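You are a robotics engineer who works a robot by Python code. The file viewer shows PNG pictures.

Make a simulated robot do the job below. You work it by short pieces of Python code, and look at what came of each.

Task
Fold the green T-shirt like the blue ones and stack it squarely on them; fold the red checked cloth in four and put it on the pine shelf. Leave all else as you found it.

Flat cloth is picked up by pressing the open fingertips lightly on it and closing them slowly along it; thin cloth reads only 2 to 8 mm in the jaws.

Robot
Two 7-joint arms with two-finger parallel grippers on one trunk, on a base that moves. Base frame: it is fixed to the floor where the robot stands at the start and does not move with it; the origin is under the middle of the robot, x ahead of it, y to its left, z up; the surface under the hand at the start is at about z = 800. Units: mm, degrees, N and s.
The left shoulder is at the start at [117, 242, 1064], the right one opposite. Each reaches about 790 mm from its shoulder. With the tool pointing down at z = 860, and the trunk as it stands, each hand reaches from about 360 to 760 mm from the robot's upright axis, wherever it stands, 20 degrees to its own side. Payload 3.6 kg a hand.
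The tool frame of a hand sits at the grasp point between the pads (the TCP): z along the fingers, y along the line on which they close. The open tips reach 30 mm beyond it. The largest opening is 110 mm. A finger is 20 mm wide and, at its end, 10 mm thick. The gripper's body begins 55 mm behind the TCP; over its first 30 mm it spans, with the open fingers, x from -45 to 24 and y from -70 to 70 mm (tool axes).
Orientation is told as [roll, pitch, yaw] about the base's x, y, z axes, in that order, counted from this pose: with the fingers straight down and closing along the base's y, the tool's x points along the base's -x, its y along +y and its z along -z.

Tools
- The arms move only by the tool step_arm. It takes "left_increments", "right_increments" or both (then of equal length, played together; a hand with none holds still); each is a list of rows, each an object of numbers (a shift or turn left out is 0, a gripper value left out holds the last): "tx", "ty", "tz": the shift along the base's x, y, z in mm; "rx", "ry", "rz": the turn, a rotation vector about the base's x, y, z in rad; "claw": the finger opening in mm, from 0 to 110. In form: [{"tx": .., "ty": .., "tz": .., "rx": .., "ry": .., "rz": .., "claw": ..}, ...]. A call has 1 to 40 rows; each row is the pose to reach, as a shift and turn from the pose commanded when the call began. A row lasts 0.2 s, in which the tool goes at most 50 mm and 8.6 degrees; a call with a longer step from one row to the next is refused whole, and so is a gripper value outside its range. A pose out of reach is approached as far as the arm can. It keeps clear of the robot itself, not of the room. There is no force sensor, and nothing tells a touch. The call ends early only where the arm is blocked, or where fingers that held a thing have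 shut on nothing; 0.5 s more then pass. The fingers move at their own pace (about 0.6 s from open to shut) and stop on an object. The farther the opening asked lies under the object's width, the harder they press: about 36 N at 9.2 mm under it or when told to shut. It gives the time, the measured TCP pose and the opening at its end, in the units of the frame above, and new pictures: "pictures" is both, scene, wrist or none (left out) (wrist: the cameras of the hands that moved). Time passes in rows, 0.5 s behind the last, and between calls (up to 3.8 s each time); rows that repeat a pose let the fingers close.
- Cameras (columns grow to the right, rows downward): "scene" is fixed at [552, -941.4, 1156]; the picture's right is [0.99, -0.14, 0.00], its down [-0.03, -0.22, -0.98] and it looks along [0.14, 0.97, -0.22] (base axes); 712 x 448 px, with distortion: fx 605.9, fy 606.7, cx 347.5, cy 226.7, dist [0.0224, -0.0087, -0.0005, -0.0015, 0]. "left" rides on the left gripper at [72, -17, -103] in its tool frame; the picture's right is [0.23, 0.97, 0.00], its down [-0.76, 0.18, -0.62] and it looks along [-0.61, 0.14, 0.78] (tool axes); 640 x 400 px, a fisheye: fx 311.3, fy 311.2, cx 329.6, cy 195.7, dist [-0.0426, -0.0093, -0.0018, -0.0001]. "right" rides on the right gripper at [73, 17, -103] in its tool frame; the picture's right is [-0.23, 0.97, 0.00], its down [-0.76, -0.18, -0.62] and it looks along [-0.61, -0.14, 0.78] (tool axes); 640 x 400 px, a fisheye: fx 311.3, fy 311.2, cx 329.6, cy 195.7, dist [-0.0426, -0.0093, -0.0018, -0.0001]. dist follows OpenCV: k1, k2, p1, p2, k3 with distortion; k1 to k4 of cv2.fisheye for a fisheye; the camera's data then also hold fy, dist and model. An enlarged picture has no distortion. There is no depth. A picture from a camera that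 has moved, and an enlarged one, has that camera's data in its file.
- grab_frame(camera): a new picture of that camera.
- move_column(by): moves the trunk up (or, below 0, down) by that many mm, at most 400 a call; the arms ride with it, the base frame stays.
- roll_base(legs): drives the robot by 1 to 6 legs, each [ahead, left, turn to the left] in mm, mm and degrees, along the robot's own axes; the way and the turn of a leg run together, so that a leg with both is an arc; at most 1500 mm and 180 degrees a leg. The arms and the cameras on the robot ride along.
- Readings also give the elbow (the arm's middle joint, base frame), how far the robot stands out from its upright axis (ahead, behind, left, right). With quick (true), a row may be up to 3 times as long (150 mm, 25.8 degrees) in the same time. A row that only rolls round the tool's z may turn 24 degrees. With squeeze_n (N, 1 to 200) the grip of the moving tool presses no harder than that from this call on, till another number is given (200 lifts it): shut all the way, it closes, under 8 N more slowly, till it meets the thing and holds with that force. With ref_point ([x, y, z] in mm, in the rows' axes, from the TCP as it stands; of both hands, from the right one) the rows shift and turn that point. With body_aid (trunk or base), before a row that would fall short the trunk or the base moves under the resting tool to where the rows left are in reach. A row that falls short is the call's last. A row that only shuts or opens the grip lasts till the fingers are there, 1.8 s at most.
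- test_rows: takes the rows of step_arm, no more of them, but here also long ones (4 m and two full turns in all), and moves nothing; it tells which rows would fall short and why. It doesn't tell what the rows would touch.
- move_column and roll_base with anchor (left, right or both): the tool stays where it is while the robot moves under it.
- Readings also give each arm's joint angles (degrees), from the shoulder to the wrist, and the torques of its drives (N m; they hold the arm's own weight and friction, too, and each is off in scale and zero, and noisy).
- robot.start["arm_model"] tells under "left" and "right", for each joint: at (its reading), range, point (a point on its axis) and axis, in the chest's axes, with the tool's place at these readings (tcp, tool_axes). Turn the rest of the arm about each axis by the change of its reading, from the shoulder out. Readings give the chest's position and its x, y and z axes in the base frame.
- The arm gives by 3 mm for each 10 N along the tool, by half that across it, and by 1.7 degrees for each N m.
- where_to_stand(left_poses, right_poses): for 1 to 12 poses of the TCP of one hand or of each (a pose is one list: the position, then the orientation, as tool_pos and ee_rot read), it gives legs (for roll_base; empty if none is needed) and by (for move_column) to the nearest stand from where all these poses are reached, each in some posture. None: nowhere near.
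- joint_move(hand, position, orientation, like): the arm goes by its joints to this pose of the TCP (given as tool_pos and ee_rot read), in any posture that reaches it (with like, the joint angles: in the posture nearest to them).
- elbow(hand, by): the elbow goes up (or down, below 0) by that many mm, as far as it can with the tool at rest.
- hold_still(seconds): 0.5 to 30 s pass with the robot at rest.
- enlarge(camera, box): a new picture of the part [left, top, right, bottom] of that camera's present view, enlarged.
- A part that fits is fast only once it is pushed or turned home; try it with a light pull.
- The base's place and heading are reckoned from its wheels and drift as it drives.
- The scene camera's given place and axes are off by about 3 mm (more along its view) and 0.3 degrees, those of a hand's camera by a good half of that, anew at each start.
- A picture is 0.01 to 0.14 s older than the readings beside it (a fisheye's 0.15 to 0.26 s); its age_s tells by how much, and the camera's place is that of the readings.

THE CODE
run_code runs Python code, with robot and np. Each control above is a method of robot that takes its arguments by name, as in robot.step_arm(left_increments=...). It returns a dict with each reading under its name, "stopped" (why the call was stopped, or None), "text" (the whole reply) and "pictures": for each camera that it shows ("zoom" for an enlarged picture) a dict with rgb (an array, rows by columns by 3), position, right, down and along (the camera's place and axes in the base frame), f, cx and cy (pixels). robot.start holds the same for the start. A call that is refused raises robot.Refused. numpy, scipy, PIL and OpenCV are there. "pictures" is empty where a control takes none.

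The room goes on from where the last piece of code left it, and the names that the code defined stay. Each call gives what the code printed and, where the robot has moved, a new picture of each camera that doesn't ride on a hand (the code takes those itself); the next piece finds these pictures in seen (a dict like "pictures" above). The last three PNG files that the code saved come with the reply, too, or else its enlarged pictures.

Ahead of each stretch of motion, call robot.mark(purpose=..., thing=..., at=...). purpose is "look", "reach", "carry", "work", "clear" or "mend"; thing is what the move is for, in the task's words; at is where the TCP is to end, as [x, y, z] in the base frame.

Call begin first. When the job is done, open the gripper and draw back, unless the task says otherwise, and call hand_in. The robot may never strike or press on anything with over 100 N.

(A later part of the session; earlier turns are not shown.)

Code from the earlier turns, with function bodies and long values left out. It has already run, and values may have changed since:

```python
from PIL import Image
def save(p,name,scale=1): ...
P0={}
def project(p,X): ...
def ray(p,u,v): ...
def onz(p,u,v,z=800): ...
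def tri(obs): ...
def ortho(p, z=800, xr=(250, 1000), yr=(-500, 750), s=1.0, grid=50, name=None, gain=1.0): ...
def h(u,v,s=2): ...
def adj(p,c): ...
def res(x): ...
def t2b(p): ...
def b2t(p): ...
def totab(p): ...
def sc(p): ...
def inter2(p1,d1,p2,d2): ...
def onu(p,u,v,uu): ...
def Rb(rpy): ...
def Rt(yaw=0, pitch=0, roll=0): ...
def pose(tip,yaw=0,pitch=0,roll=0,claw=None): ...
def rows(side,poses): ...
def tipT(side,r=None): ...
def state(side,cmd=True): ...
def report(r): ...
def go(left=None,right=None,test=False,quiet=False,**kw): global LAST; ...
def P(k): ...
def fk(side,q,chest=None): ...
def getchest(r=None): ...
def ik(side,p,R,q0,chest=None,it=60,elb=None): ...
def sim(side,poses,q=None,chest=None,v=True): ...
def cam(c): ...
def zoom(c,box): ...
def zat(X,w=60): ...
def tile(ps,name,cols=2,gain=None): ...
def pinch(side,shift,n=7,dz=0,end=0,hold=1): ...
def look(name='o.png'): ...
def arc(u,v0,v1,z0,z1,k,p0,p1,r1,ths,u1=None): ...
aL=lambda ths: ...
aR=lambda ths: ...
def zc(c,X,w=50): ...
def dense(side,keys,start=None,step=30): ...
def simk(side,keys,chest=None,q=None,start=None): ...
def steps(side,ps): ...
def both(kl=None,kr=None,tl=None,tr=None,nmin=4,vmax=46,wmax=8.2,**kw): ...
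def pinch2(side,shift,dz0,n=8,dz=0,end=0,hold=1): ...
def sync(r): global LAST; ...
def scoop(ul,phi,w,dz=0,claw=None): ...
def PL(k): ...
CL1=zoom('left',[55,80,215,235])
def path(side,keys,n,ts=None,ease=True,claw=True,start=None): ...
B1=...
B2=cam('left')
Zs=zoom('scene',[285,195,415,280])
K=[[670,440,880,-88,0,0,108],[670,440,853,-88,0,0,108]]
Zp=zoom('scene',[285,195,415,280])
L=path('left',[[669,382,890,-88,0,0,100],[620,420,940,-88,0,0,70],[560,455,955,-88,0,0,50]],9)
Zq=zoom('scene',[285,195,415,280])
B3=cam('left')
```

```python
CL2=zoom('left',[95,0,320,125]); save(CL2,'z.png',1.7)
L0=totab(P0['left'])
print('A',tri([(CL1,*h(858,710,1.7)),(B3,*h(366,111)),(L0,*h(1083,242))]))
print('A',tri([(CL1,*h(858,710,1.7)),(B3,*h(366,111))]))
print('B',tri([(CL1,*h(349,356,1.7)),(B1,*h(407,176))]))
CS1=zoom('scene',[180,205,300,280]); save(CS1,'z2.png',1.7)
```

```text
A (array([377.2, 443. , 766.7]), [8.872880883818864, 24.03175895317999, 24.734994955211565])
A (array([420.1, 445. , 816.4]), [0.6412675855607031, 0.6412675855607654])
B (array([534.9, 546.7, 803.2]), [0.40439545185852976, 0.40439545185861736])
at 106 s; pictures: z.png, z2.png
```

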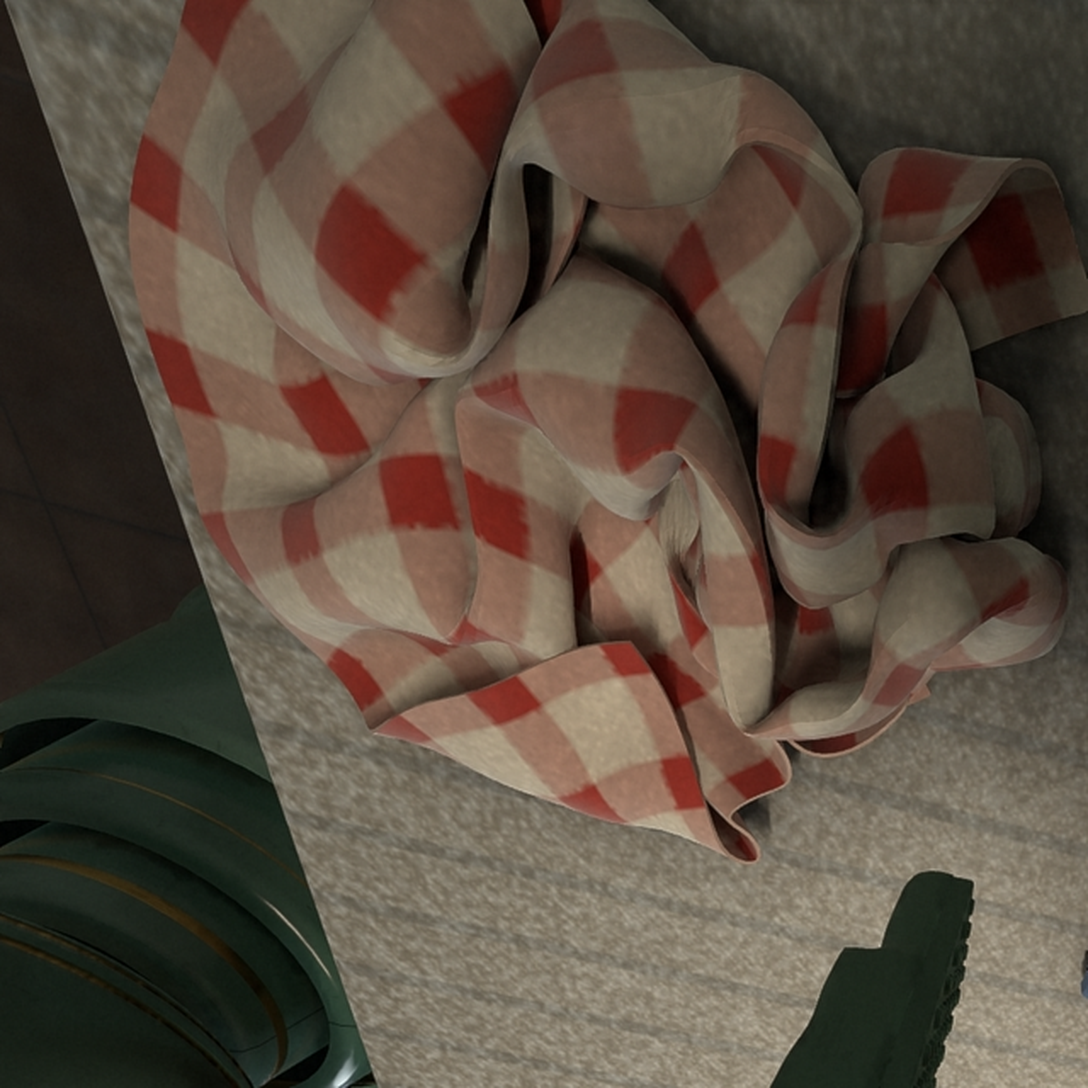

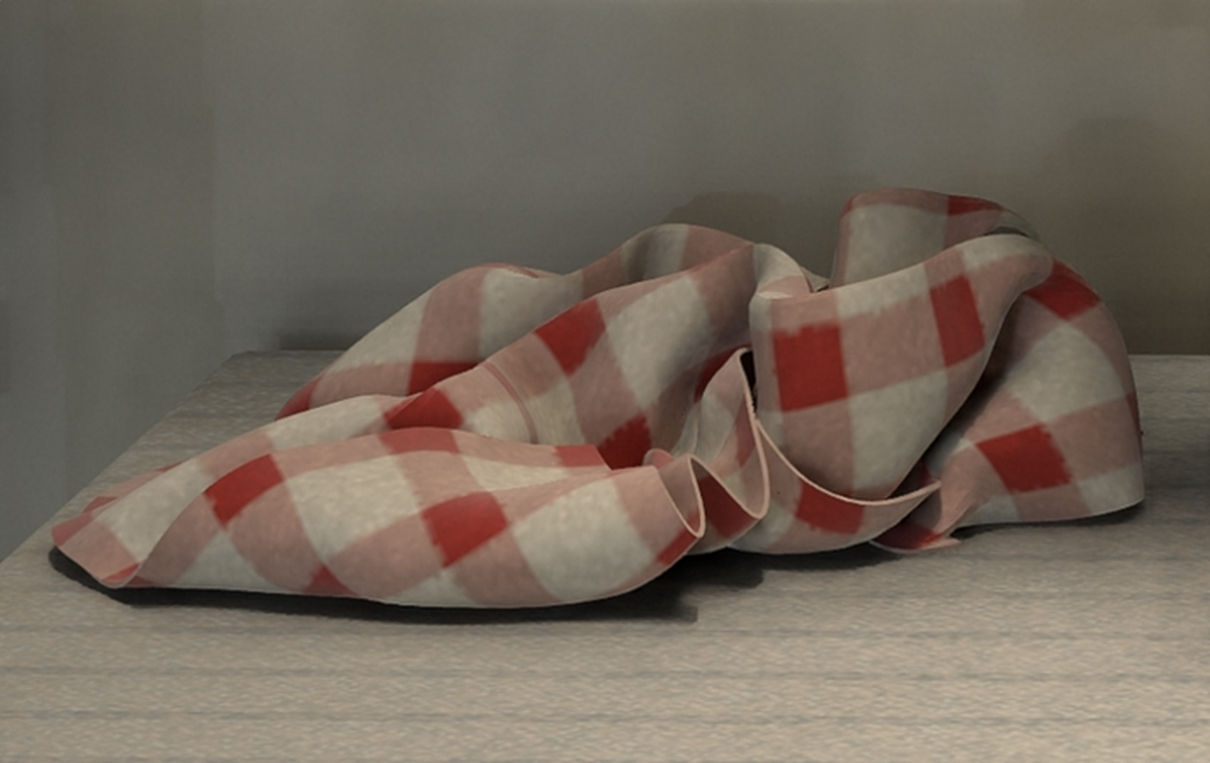

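```python
robot.mark(purpose='reach',thing='red checked cloth',at=list(map(float,P([520,547,803,0,0,0])[0])))
r=robot.roll_base(legs=[[6,-88,8.2]]); sync(r); report(r)
simk('left',[[510,500,930,-40,0,2,50],[519,547,860,0,0,0,50],[519,547,802,0,0,0,50],[490,450,1000,0,-10,10,0],[490,300,1200,0,-40,10,0],[500,200,1380,0,-75,0,0]])
L,_=both([[510,500,935,-40,0,2,50],[517,546,870,0,0,0,50]],nmin=10)
rr=go(left=L,test=True)
if 'every row' in rr['text']:
    r=go(left=L)
    B4=cam('left'); save(B4,'o.png',1.8)
    ortho(B4,z=802,xr=(440,600),yr=(470,640),s=5,grid=20,name='o2.png',gain=1.2);
```

```text
t 106.9 stopped None
left tip [501.1 442.4 955. ] ypr [-79.8   0.1  -0.1] err [0. 0. 0.] open 50.2 elbow [ 228.3  524.9 1124.9] 
   q [138.8, 70.9, -111.6, 94.7, 143.7, -122.8, -14.8] tau [6.99, -6.71, 6.51, -1.47, -0.03, 0.08, 0.08]
right tip [ 399.4 -243.7  959.9] ypr [-20.2   0.2  -0.2] err [0. 0. 0.] open 60.8 elbow [ 287.  -502.1 1120.1] 
   q [122.8, 60.7, -84.0, 130.4, -113.6, 125.0, -131.5] tau [10.53, -1.55, 4.83, -2.16, -0.04, -0.22, -0.05]
chest [96.0, -19.8, 1070.0] base [-3.5, -2.6, -8.9] [560.0, 280.0, 590.0, 560.0]
  left [510. 500. 930.] e 0.0 [ 139.   73. -117.   88.  136. -116.   11.] elb [ 219.  529. 1117.] wr [ 505.  494. 1150.]
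  left [519. 547. 860.] e 0.0 [ 131.   72. -122.   76.  131. -102.   33.] elb [ 231.  527. 1103.] wr [ 519.  547. 1080.]
  left [519. 547. 802.] e 0.0 [ 123.   71. -123.   76.  126.  -90.   28.] elb [ 238.  525. 1087.] wr [ 519.  547. 1022.]
  left [ 490.  450. 1000.] e 0.0 [ 154.   74. -119.  106.  136. -124.   72.] elb [ 199.  531. 1139.] wr [ 452.  412. 1213.]
  left [ 490.  300. 1200.] e 0.1 [ 168.   56. -103.  112.  140. -123.   97.] elb [ 213.  481. 1237.] wr [ 351.  262. 1366.]
  left [ 500.  200. 1380.] e 0.0 [ 167.   44.  -84.  105.  113. -107.   94.] elb [ 231.  436. 1279.] wr [ 287.  200. 1437.]
every row is in reach
t 110.0 stopped None
left tip [517.  546.3 870. ] ypr [0.1 0.1 0.1] err [0.  0.2 0. ] open 50.2 elbow [ 227.7  527.7 1106. ] 
   q [133.1, 72.1, -122.1, 77.1, 131.8, -104.1, 35.0] tau [7.29, -6.46, 6.44, -1.63, -0.02, 0.0, 0.06]
right tip [ 400.  -243.1  960. ] ypr [-20.2   0.1  -0.2] err [0.5 0.6 0.1] open 60.8 elbow [ 287.  -502.1 1120.1] 
   q [122.8, 60.7, -83.9, 130.4, -113.6, 125.1, -131.5] tau [10.19, -2.09, 4.95, -2.27, -0.08, -0.16, 0.0]
chest [96.3, -19.3, 1069.7] base [-3.5, -2.7, -8.9] [580.0, 280.0, 610.0, 560.0]
at 110 s; pictures: scene, o.png, o2.png
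```

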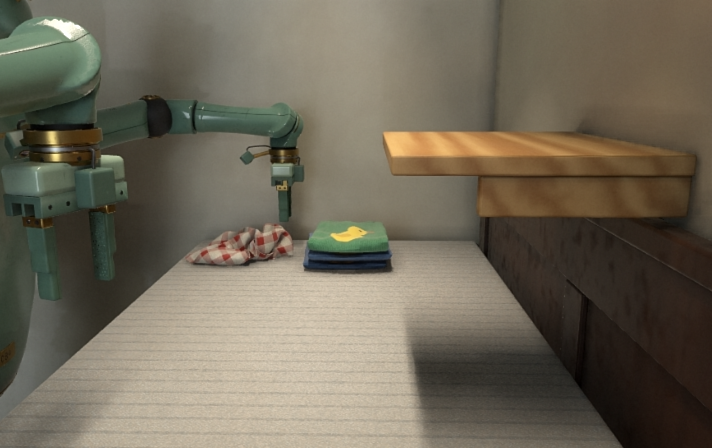

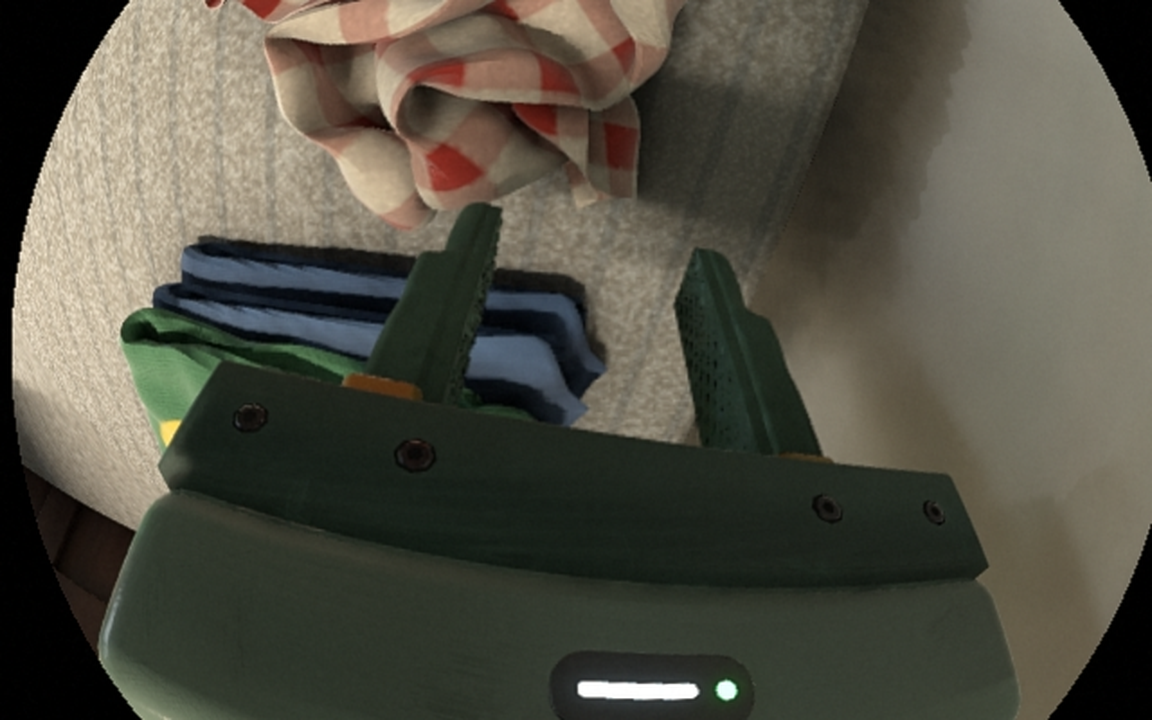

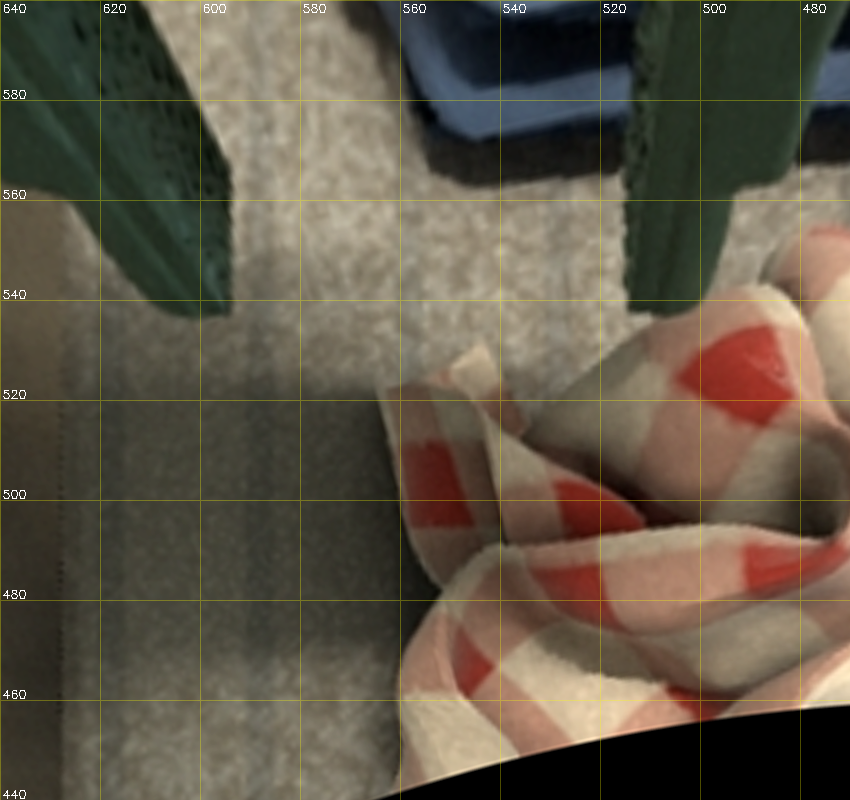

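```python
L=path('left',[[521,548,830,0,0,0,44],[519,548,801,0,0,0,44]],7)
r=go(left=L)
e=tipT('left')[2]-state('left')[2]; print(e)
a1=zoom('left',[220,40,440,200])
r=go(left=pinch2('left',[0,0,0],min(0,max(-2.5,e-2.0)),n=8))
a2=zoom('left',[220,40,440,200]); tile([a1,a2],'o.png',gain=[1.3,1.3])
```

```text
t 111.8 stopped None
left tip [518.7 548.6 802. ] ypr [-0.  -0.3  0.1] err [-0.4  0.5  1. ] open 43.2 elbow [ 235.1  527.2 1085.1] 
   q [122.7, 71.8, -121.4, 76.1, 125.8, -90.9, 28.6] tau [6.62, -4.64, 5.8, -1.59, 0.04, 0.16, 0.02]
right tip [ 399.8 -243.3  960.1] ypr [-20.2   0.1  -0.2] err [0.3 0.5 0.2] open 60.8 elbow [ 287.  -502.1 1120.1] 
   q [122.8, 60.7, -83.9, 130.4, -113.6, 125.1, -131.5] tau [9.82, -2.09, 4.84, -2.5, -0.1, -0.18, -0.04]
chest [96.0, -19.4, 1069.8] base [-3.5, -2.7, -8.9] [580.0, 280.0, 610.0, 560.0]
1.0004569245522816
t 124.8 stopped None
left tip [518.8 547.5 802.2] ypr [-0.1  0.1 -0.1] err [-0.2 -0.5  2.2] open 3.5 elbow [ 237.   526.2 1084.9] 
   q [122.4, 71.5, -121.3, 75.7, 126.3, -91.3, 28.5] tau [6.39, -2.82, 4.75, -1.87, -0.23, -0.05, 0.06]
right tip [ 399.6 -243.6  960. ] ypr [-20.2   0.1  -0.2] err [0.2 0.1 0.1] open 60.8 elbow [ 287.  -502.1 1120.1] 
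   q [122.8, 60.7, -83.9, 130.4, -113.6, 125.1, -131.5] tau [10.35, -1.77, 5.12, -2.43, -0.05, -0.16, -0.05]
chest [95.9, -19.7, 1069.7] base [-3.5, -2.7, -8.9] [580.0, 280.0, 610.0, 560.0]
at 125 s; pictures: scene, o.png
```

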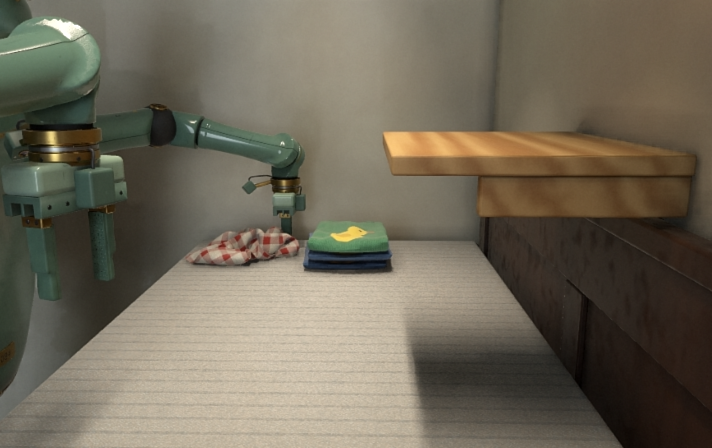

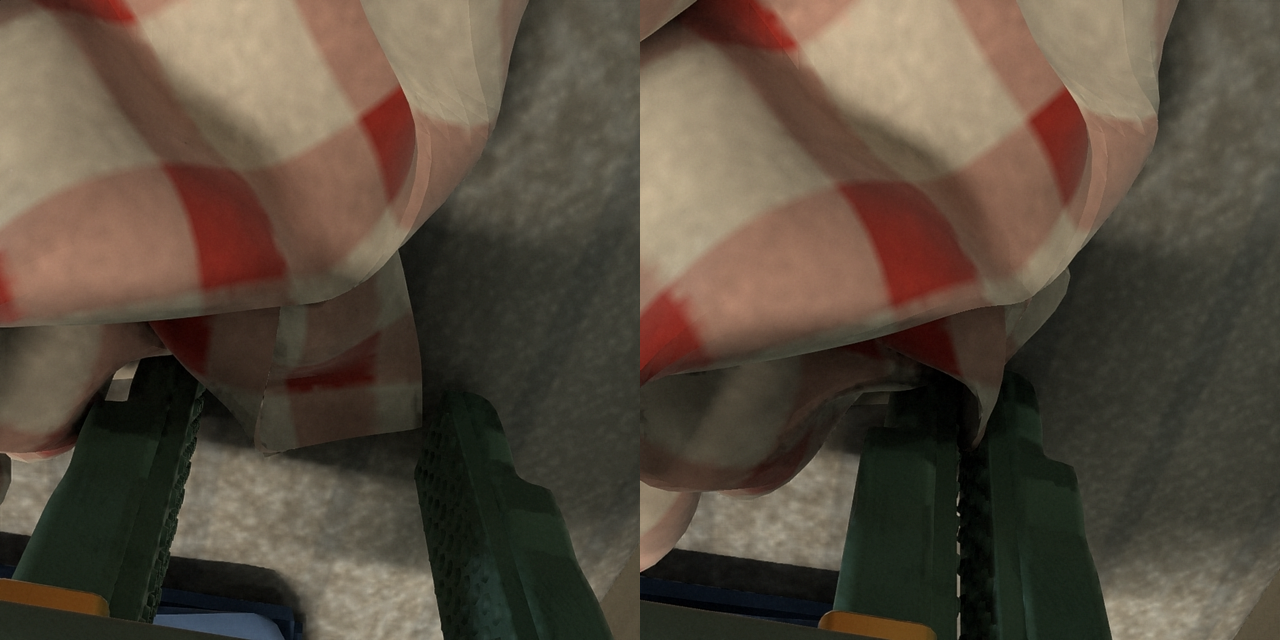

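```python
L,_=both([[510,545,880,0,-3,0,0],[480,500,1030,0,-15,8,0],[485,390,1200,0,-38,8,0],[520,230,1330,0,-58,0,0]],nmin=22)
rr=go(left=L,test=True)
if 'every row' in rr['text']:
    robot.mark(purpose='carry',thing='red checked cloth',at=list(map(float,L[-1][0])))
    r=go(left=L)
    Zs=zoom('scene',[60,0,500,340]); save(Zs,'z.png',1.8)
    tile([cam('left'),cam('right')],'o.png',gain=[1.1,1.6])
```

```text
every row is in reach
t 129.8 stopped None
left tip [ 520.1  230.8 1330.4] ypr [ -0.4 -57.8   0.5] err [0.2 0.7 0.5] open 3.5 elbow [ 264.9  436.5 1256.9] 
   q [156.0, 44.3, -76.0, 97.4, 128.5, -123.2, 94.6] tau [5.49, -3.61, 3.52, -3.17, -0.47, 0.16, 0.03]
right tip [ 399.9 -243.1  960. ] ypr [-20.2   0.1  -0.2] err [0.4 0.6 0.1] open 60.8 elbow [ 287.  -502.1 1120.1] 
   q [122.6, 60.7, -84.0, 130.4, -113.7, 124.9, -131.5] tau [10.02, -1.37, 4.71, -2.3, -0.03, -0.2, -0.06]
chest [95.8, -19.0, 1070.5] base [-3.5, -2.7, -8.9] [520.0, 280.0, 510.0, 560.0]
at 133 s; pictures: scene, z.png, o.png
```

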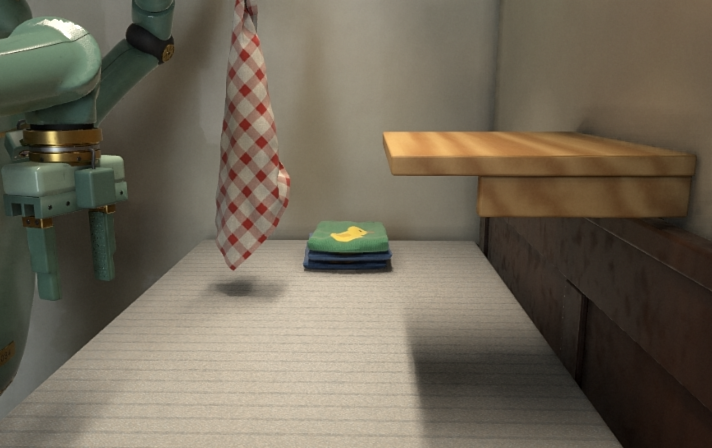

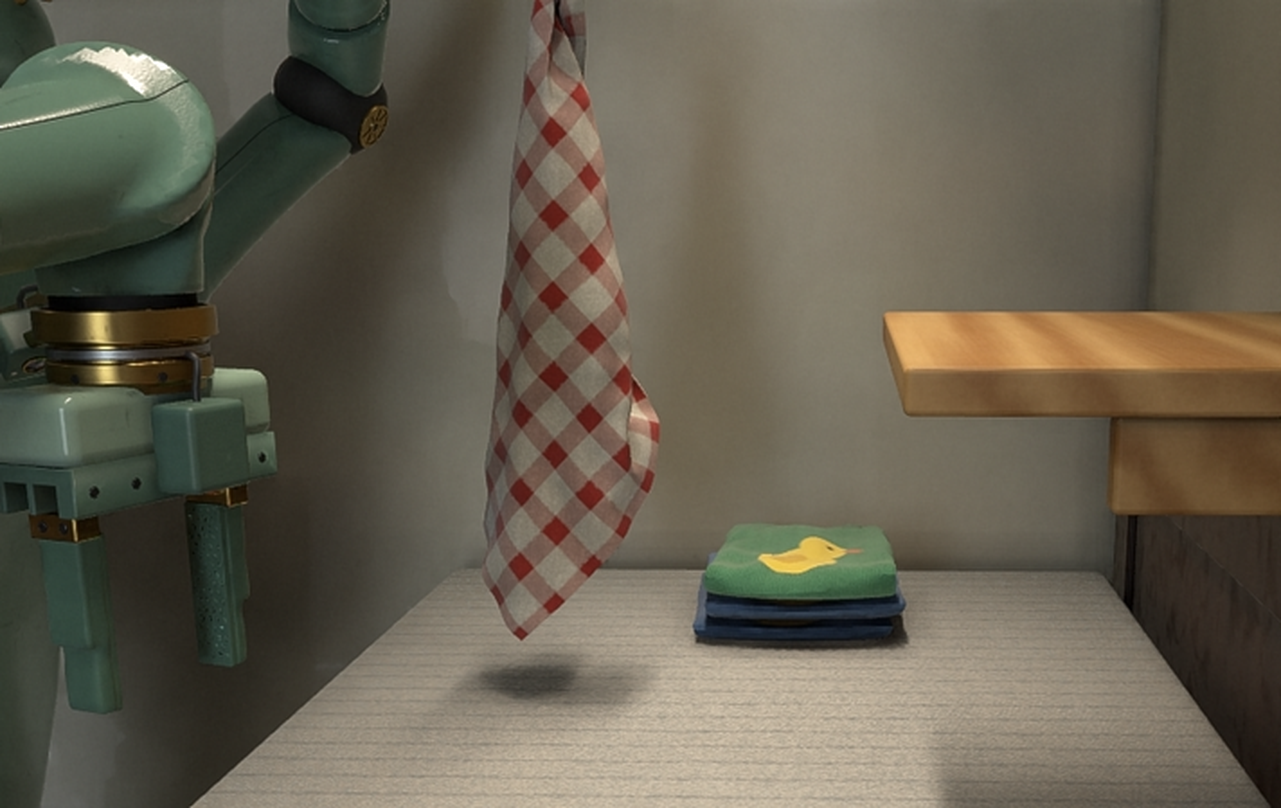

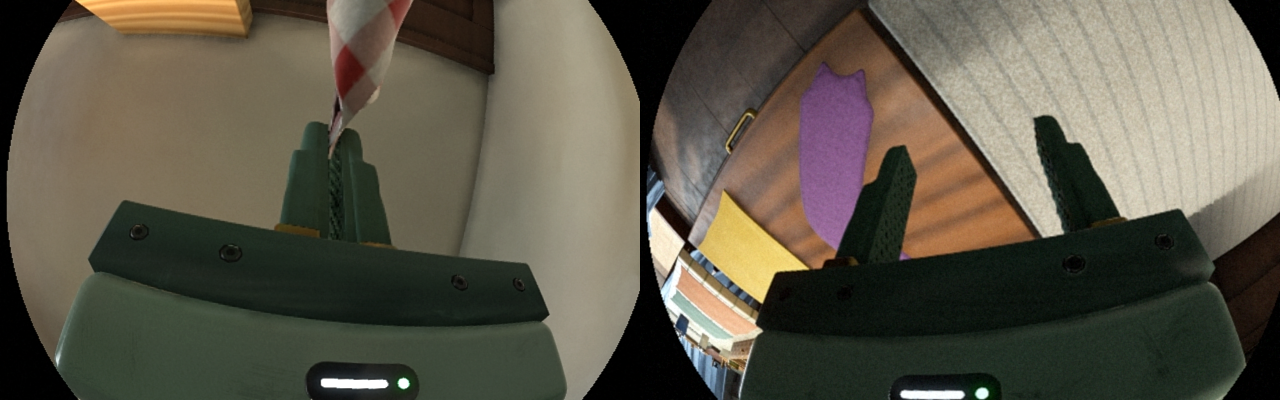

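```python
for yw,uu in ((-100,530),(-90,550),(-80,570)):
    L,_=both([[uu+5,140,1335,yw/2,-60,0,0],[uu,40,1332,yw,-62,0,0]],nmin=14)
    rr=go(left=L,test=True)
    if 'every row' in rr['text']: print(yw); break
if 'every row' in rr['text']:
    robot.mark(purpose='carry',thing='red checked cloth',at=list(map(float,L[-1][0])))
    r=go(left=L)
    S1=cam('scene'); Zs=zoom('scene',[130,90,380,320]); save(Zs,'z.png',2)
    R1=cam('right'); tile([cam('left'),R1],'o.png',gain=[1.1,1.6])
```

```text
every row is in reach
-100
t 137.3 stopped None
left tip [ 530.3   39.8 1332.4] ypr [-100.2  -62.     0.4] err [ 0.2 -0.2  0.4] open 3.5 elbow [ 392.5  277.  1206. ] 
   q [128.1, 9.8, -30.6, 42.1, 163.7, -135.6, 16.4] tau [10.51, 0.46, 1.66, 2.51, 0.26, 1.11, 0.04]
right tip [ 399.8 -243.3  960.1] ypr [-20.2   0.1  -0.2] err [0.3 0.5 0.2] open 60.8 elbow [ 287.  -502.1 1120.1] 
   q [122.7, 60.7, -84.0, 130.4, -113.7, 125.0, -131.5] tau [9.87, -1.55, 4.88, -2.34, -0.01, -0.25, -0.02]
chest [95.8, -19.2, 1070.1] base [-3.5, -2.7, -8.9] [620.0, 280.0, 350.0, 560.0]
at 139 s; pictures: scene, z.png, o.png
```

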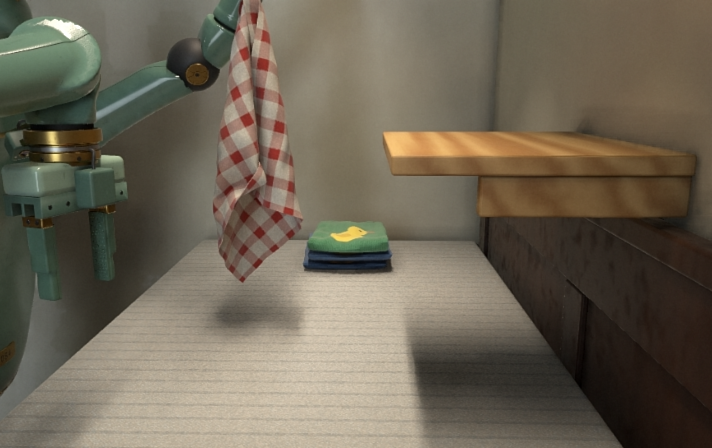

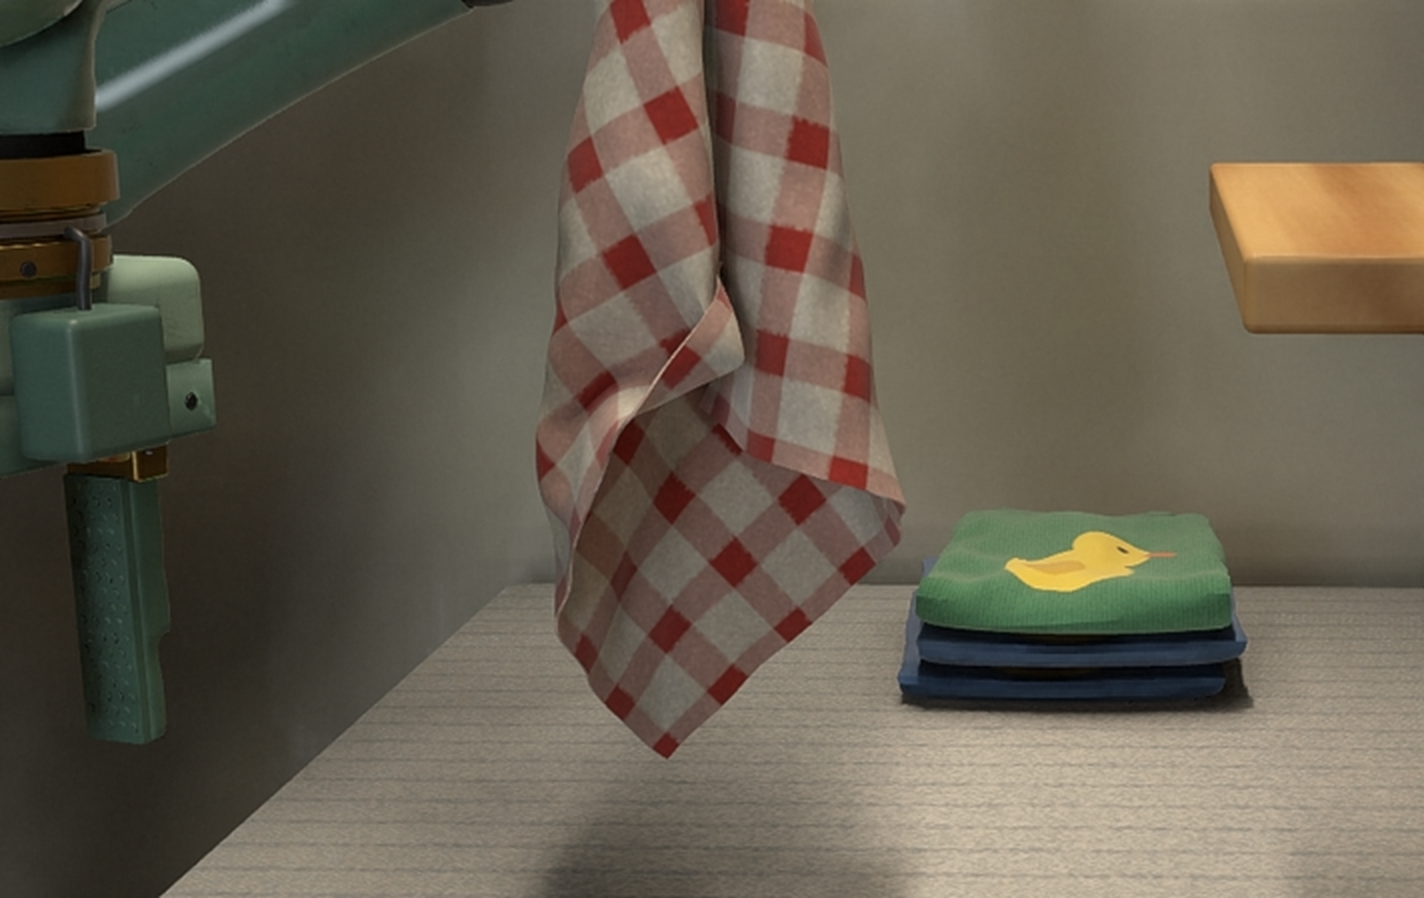

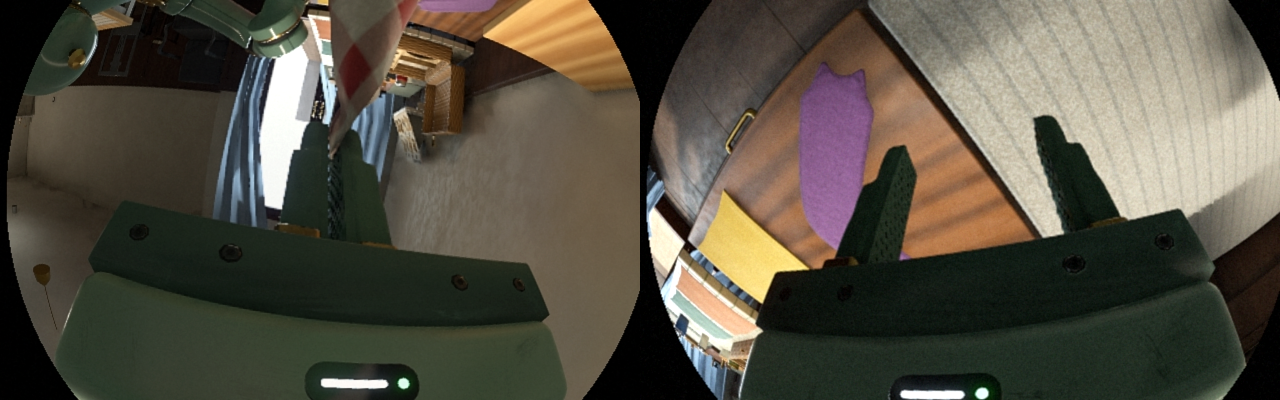

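```python
Za=zoom('scene',[205,140,310,240]); save(Za,'z.png',2)
Zb=zoom('scene',[190,0,330,150]); save(Zb,'z2.png',2)
```

```text
at 139 s; pictures: z.png, z2.png
```

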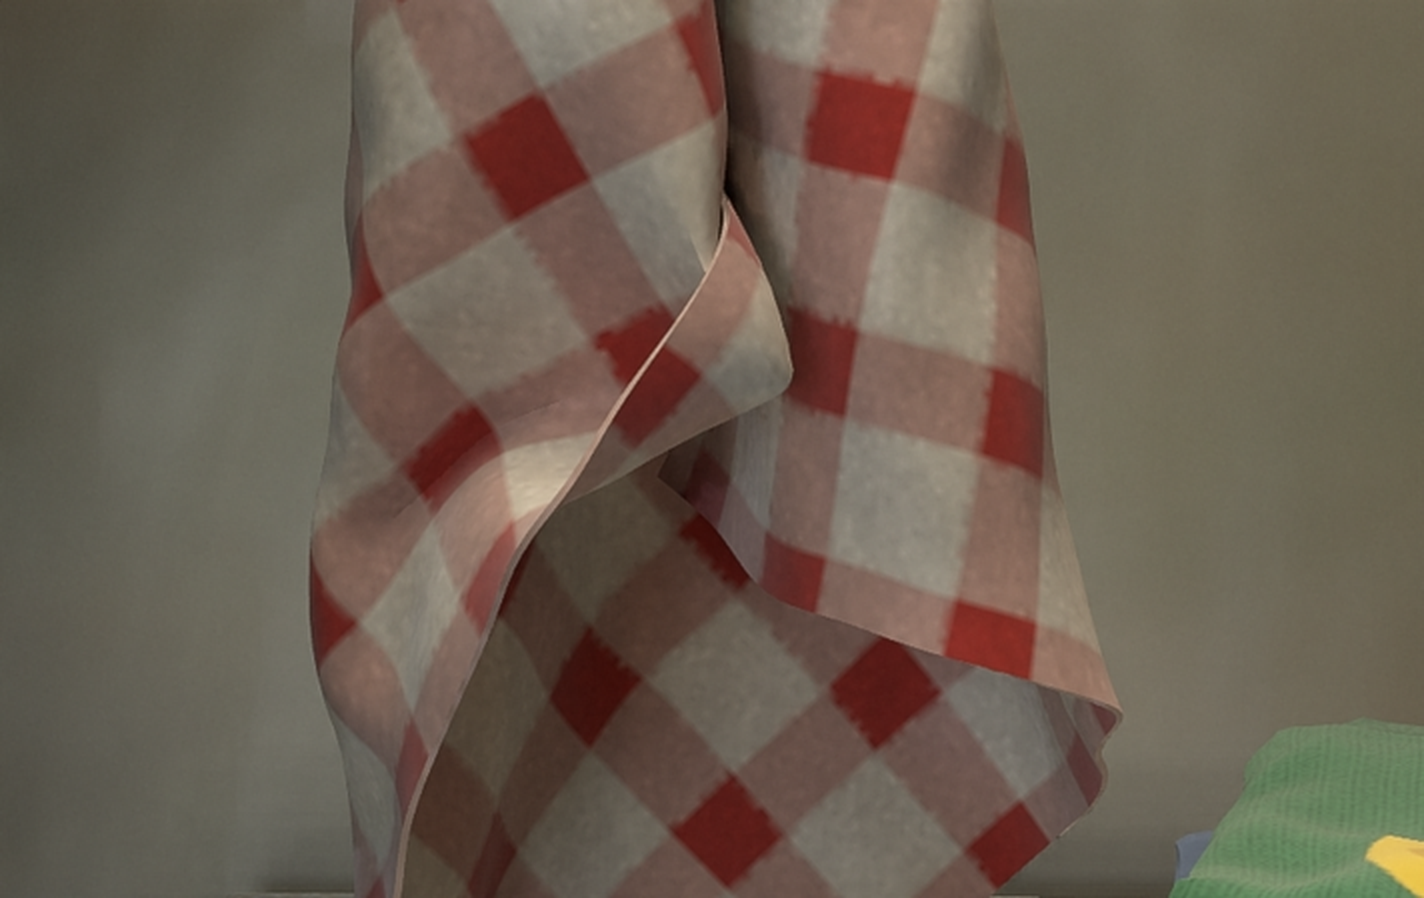

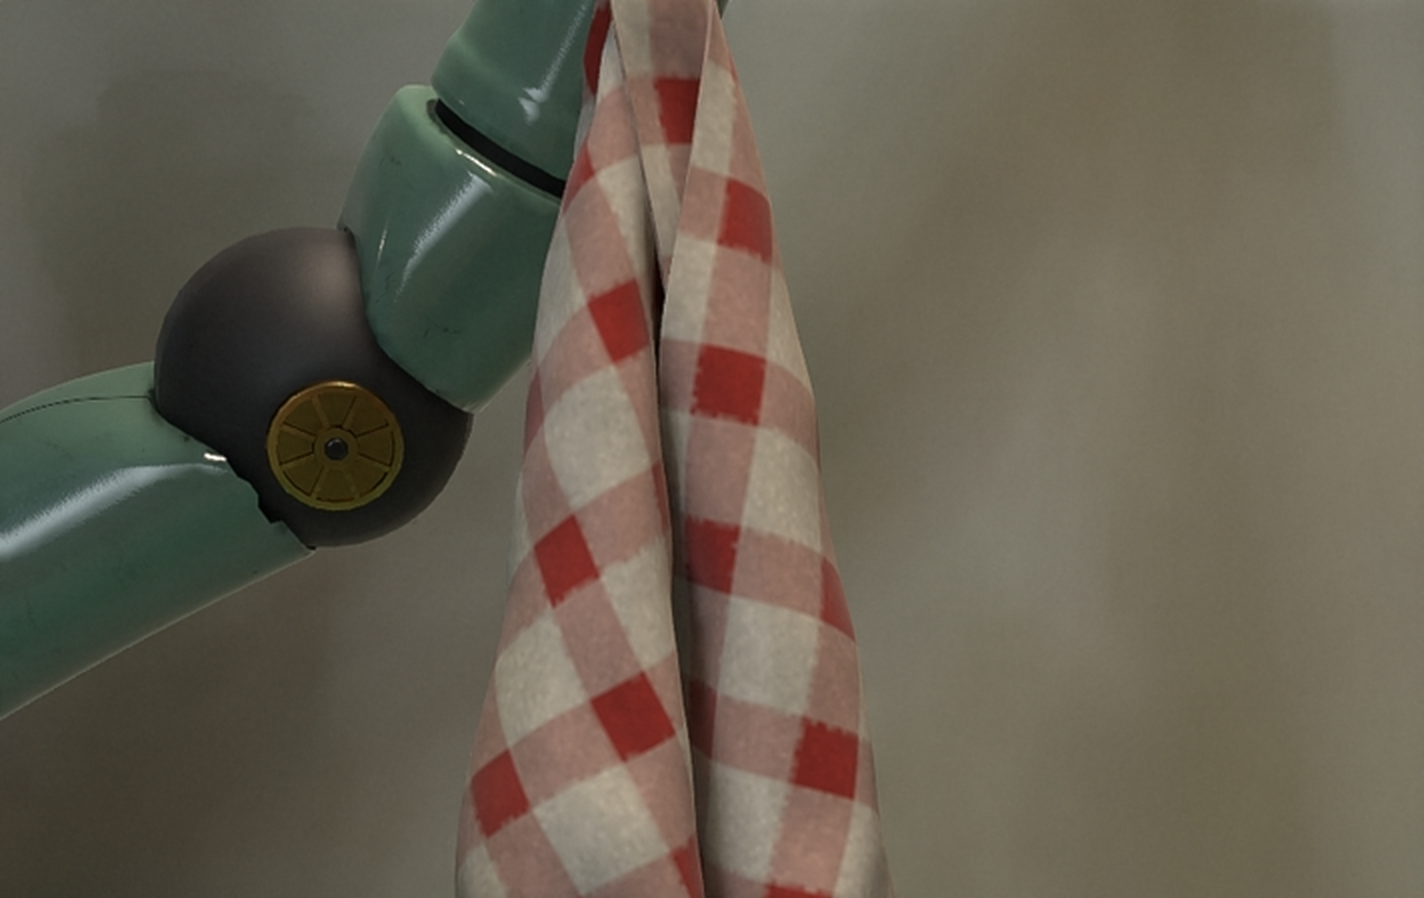

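```python
def onv(p,u,v,vv):
    d=ray(p,u,v); return p['position']+d*(vv-p['position'][1])/d[1]
for vv in (0,30,60): print(vv,onv(Za,*h(657,477),vv),onv(Za,*h(770,590),vv),onv(Za,*h(1120,715),vv),onv(Zs,*h(667,758),vv))
keys=[[450,-190,960,-65,35,0,50],[510,-130,955,-88,85,0,45],[533,-75,950,-90,122,0,40]]
simk('right',keys+[[535,45,1015,-90,125,0,40],[535,-20,1020,-90,100,0,0],[560,-150,1170,-90,70,0,0]])
_,Rr=both(None,keys,nmin=10); print(len(Rr))
go(right=Rr+[P([535,45,1015,-90,125,0])],test=True);
```

```text
0 [ 539.8    0.  1021.2] [ 557.1    0.  1003.4] [612.   0. 984.] [524.8   0.  887.3]
30 [ 534.2   30.  1016.3] [552.2  30.  997.9] [609.   30.  977.7] [518.7  30.  877.6]
60 [ 528.7   60.  1011.4] [547.2  60.  992.3] [606.1  60.  971.5] [512.6  60.  867.9]
  right [ 450. -190.  960.] e 0.0 [102.  59. -71. 109. -90. 108. -96.] elb [ 303. -498. 1062.] wr [ 503. -304. 1140.]
  right [ 510. -130.  955.] e 0.0 [ 66.  58. -53. 102. -47.  66. -99.] elb [ 270. -498.  960.] wr [ 518. -349.  974.]
  right [533. -75. 950.] e 0.0 [  48.   34.  -43.   87.  -29.   73. -128.] elb [ 280. -401.  847.] wr [ 533. -262.  833.]
  right [ 535.   45. 1015.] e 0.0 [  55.   19.  -47.   90.  -27.   53. -121.] elb [ 322. -326.  842.] wr [ 535. -135.  889.]
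  right [ 535.  -20. 1020.] e 0.0 [ 71.  42. -58. 101. -33.  46. -97.] elb [ 330. -436.  937.] wr [ 535. -237.  982.]
  right [ 560. -150. 1170.] e 0.1 [116.  51. -71.  82. -56.  86. -77.] elb [ 330. -470. 1112.] wr [ 560. -357. 1245.]
24
every row is in reach
at 139 s; pictures: scene
```

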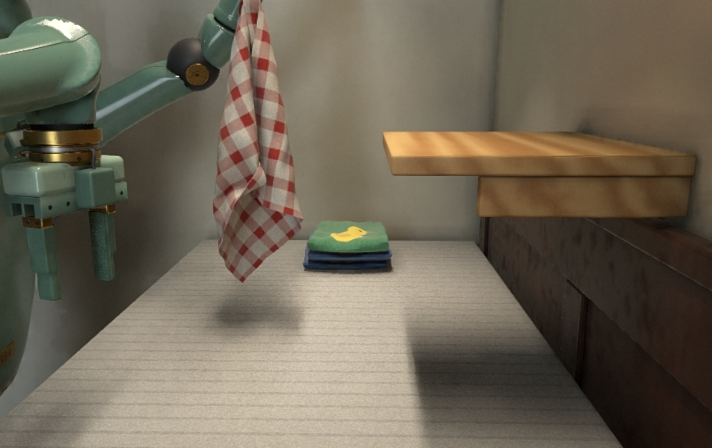

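```python
keys=[[450,-195,975,-65,35,0,50],[510,-140,985,-88,78,0,45],[536,-85,985,-90,104,0,40]]
simk('right',keys+[[535,45,1020,-90,112,0,40]])
_,Rr=both(None,keys,nmin=10); print(len(Rr))
rr=go(right=Rr,test=True)
if 'every row' in rr['text']:
    robot.mark(purpose='reach',thing='red checked cloth',at=list(map(float,P([535,45,1020,-90,112,0])[0])))
    r=go(right=Rr)
    R2=cam('right'); im=np.clip(R2['rgb']*1.5,0,255).astype(np.uint8)
    Image.fromarray(im).resize((1280,800),Image.LANCZOS).save('o.png')
```

```text
right [ 450. -195.  975.] e 0.0 [104.  59. -71. 108. -90. 111. -97.] elb [ 302. -498. 1069.] wr [ 503. -309. 1155.]
  right [ 510. -140.  985.] e 0.0 [ 74.  61. -55. 104. -53.  69. -89.] elb [ 274. -505.  988.] wr [ 518. -355. 1031.]
  right [536. -85. 985.] e 0.0 [  58.   45.  -47.   97.  -36.   61. -107.] elb [ 291. -451.  905.] wr [ 536. -298.  932.]
  right [ 535.   45. 1020.] e 0.0 [  61.   26.  -50.   96.  -36.   44. -103.] elb [ 337. -360.  874.] wr [ 535. -159.  938.]
22
every row is in reach
t 143.8 stopped None
left tip [ 530.8   40.1 1332.3] ypr [-100.   -62.     0.3] err [0.6 0.1 0.3] open 3.5 elbow [ 392.2  277.8 1206.1] 
   q [128.3, 9.8, -30.7, 42.1, 163.8, -135.5, 16.4] tau [10.5, 0.12, 2.0, 2.29, 0.32, 1.03, 0.04]
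right tip [536.3 -84.6 985.3] ypr [  91.    75.9 -179. ] err [0.3 0.4 0.3] open 39.8 elbow [ 291.4 -449.7  903.1] 
   q [57.9, 44.9, -46.0, 96.9, -36.4, 61.2, -106.1] tau [12.95, 3.88, 6.08, 2.62, 0.69, 0.12, -0.09]
chest [96.3, -19.3, 1069.7] base [-3.5, -2.7, -8.9] [620.0, 280.0, 350.0, 530.0]
at 144 s; pictures: scene, o.png
```

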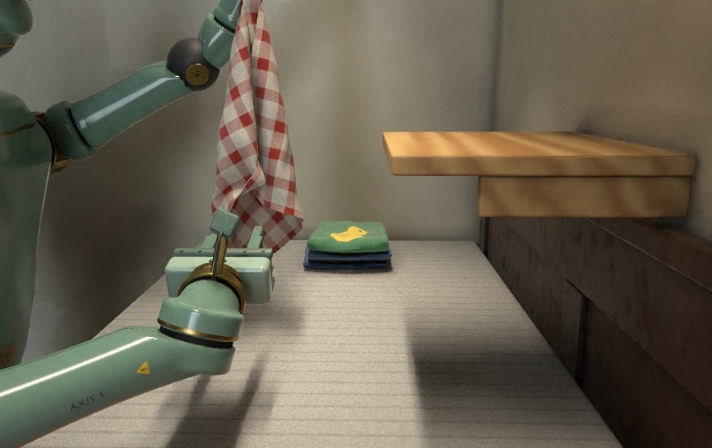

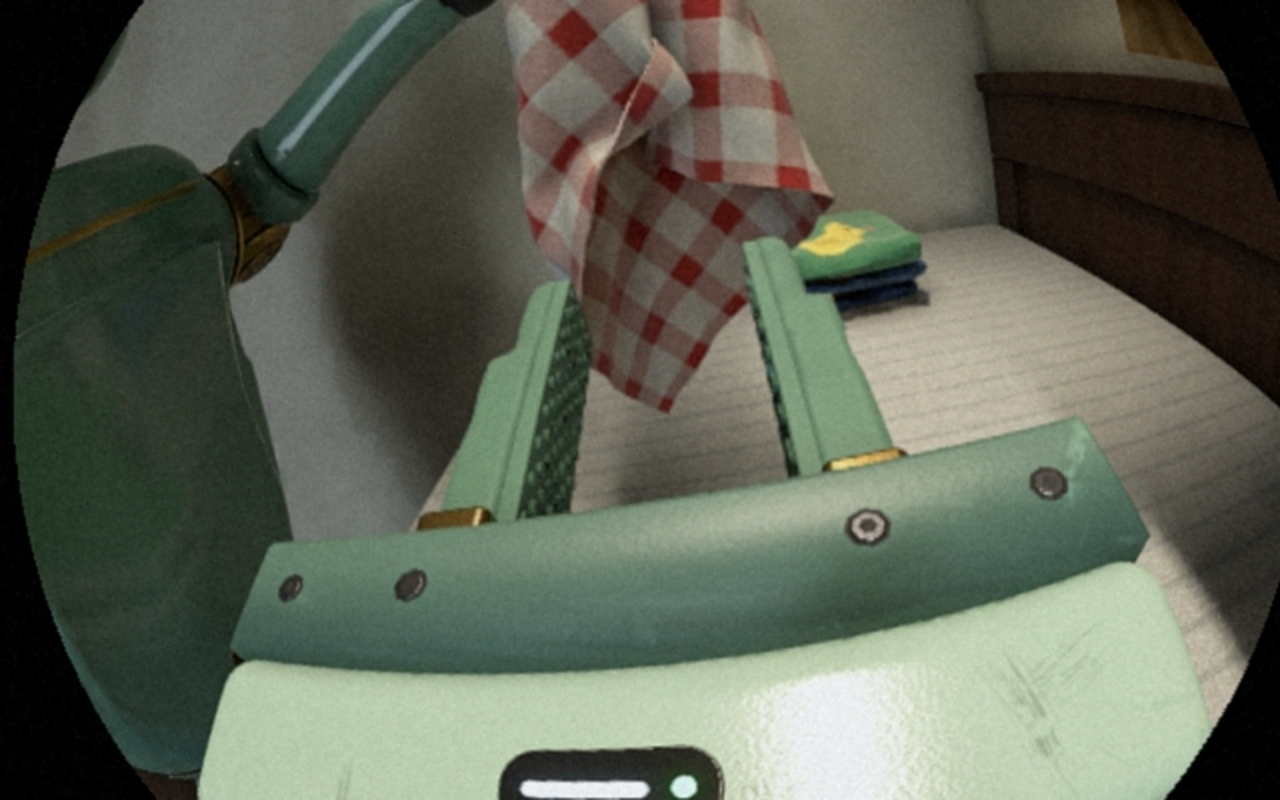

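```python
Zr=zoom('right',[285,25,420,130]); Za=zoom('scene',[205,140,310,240])
Image.fromarray(np.clip(Zr['rgb']*1.6,0,255).astype(np.uint8)).resize((1280,1280),Image.LANCZOS).save('o.png'); save(Za,'z.png',2)
```

```text
at 144 s; pictures: o.png, z.png
```

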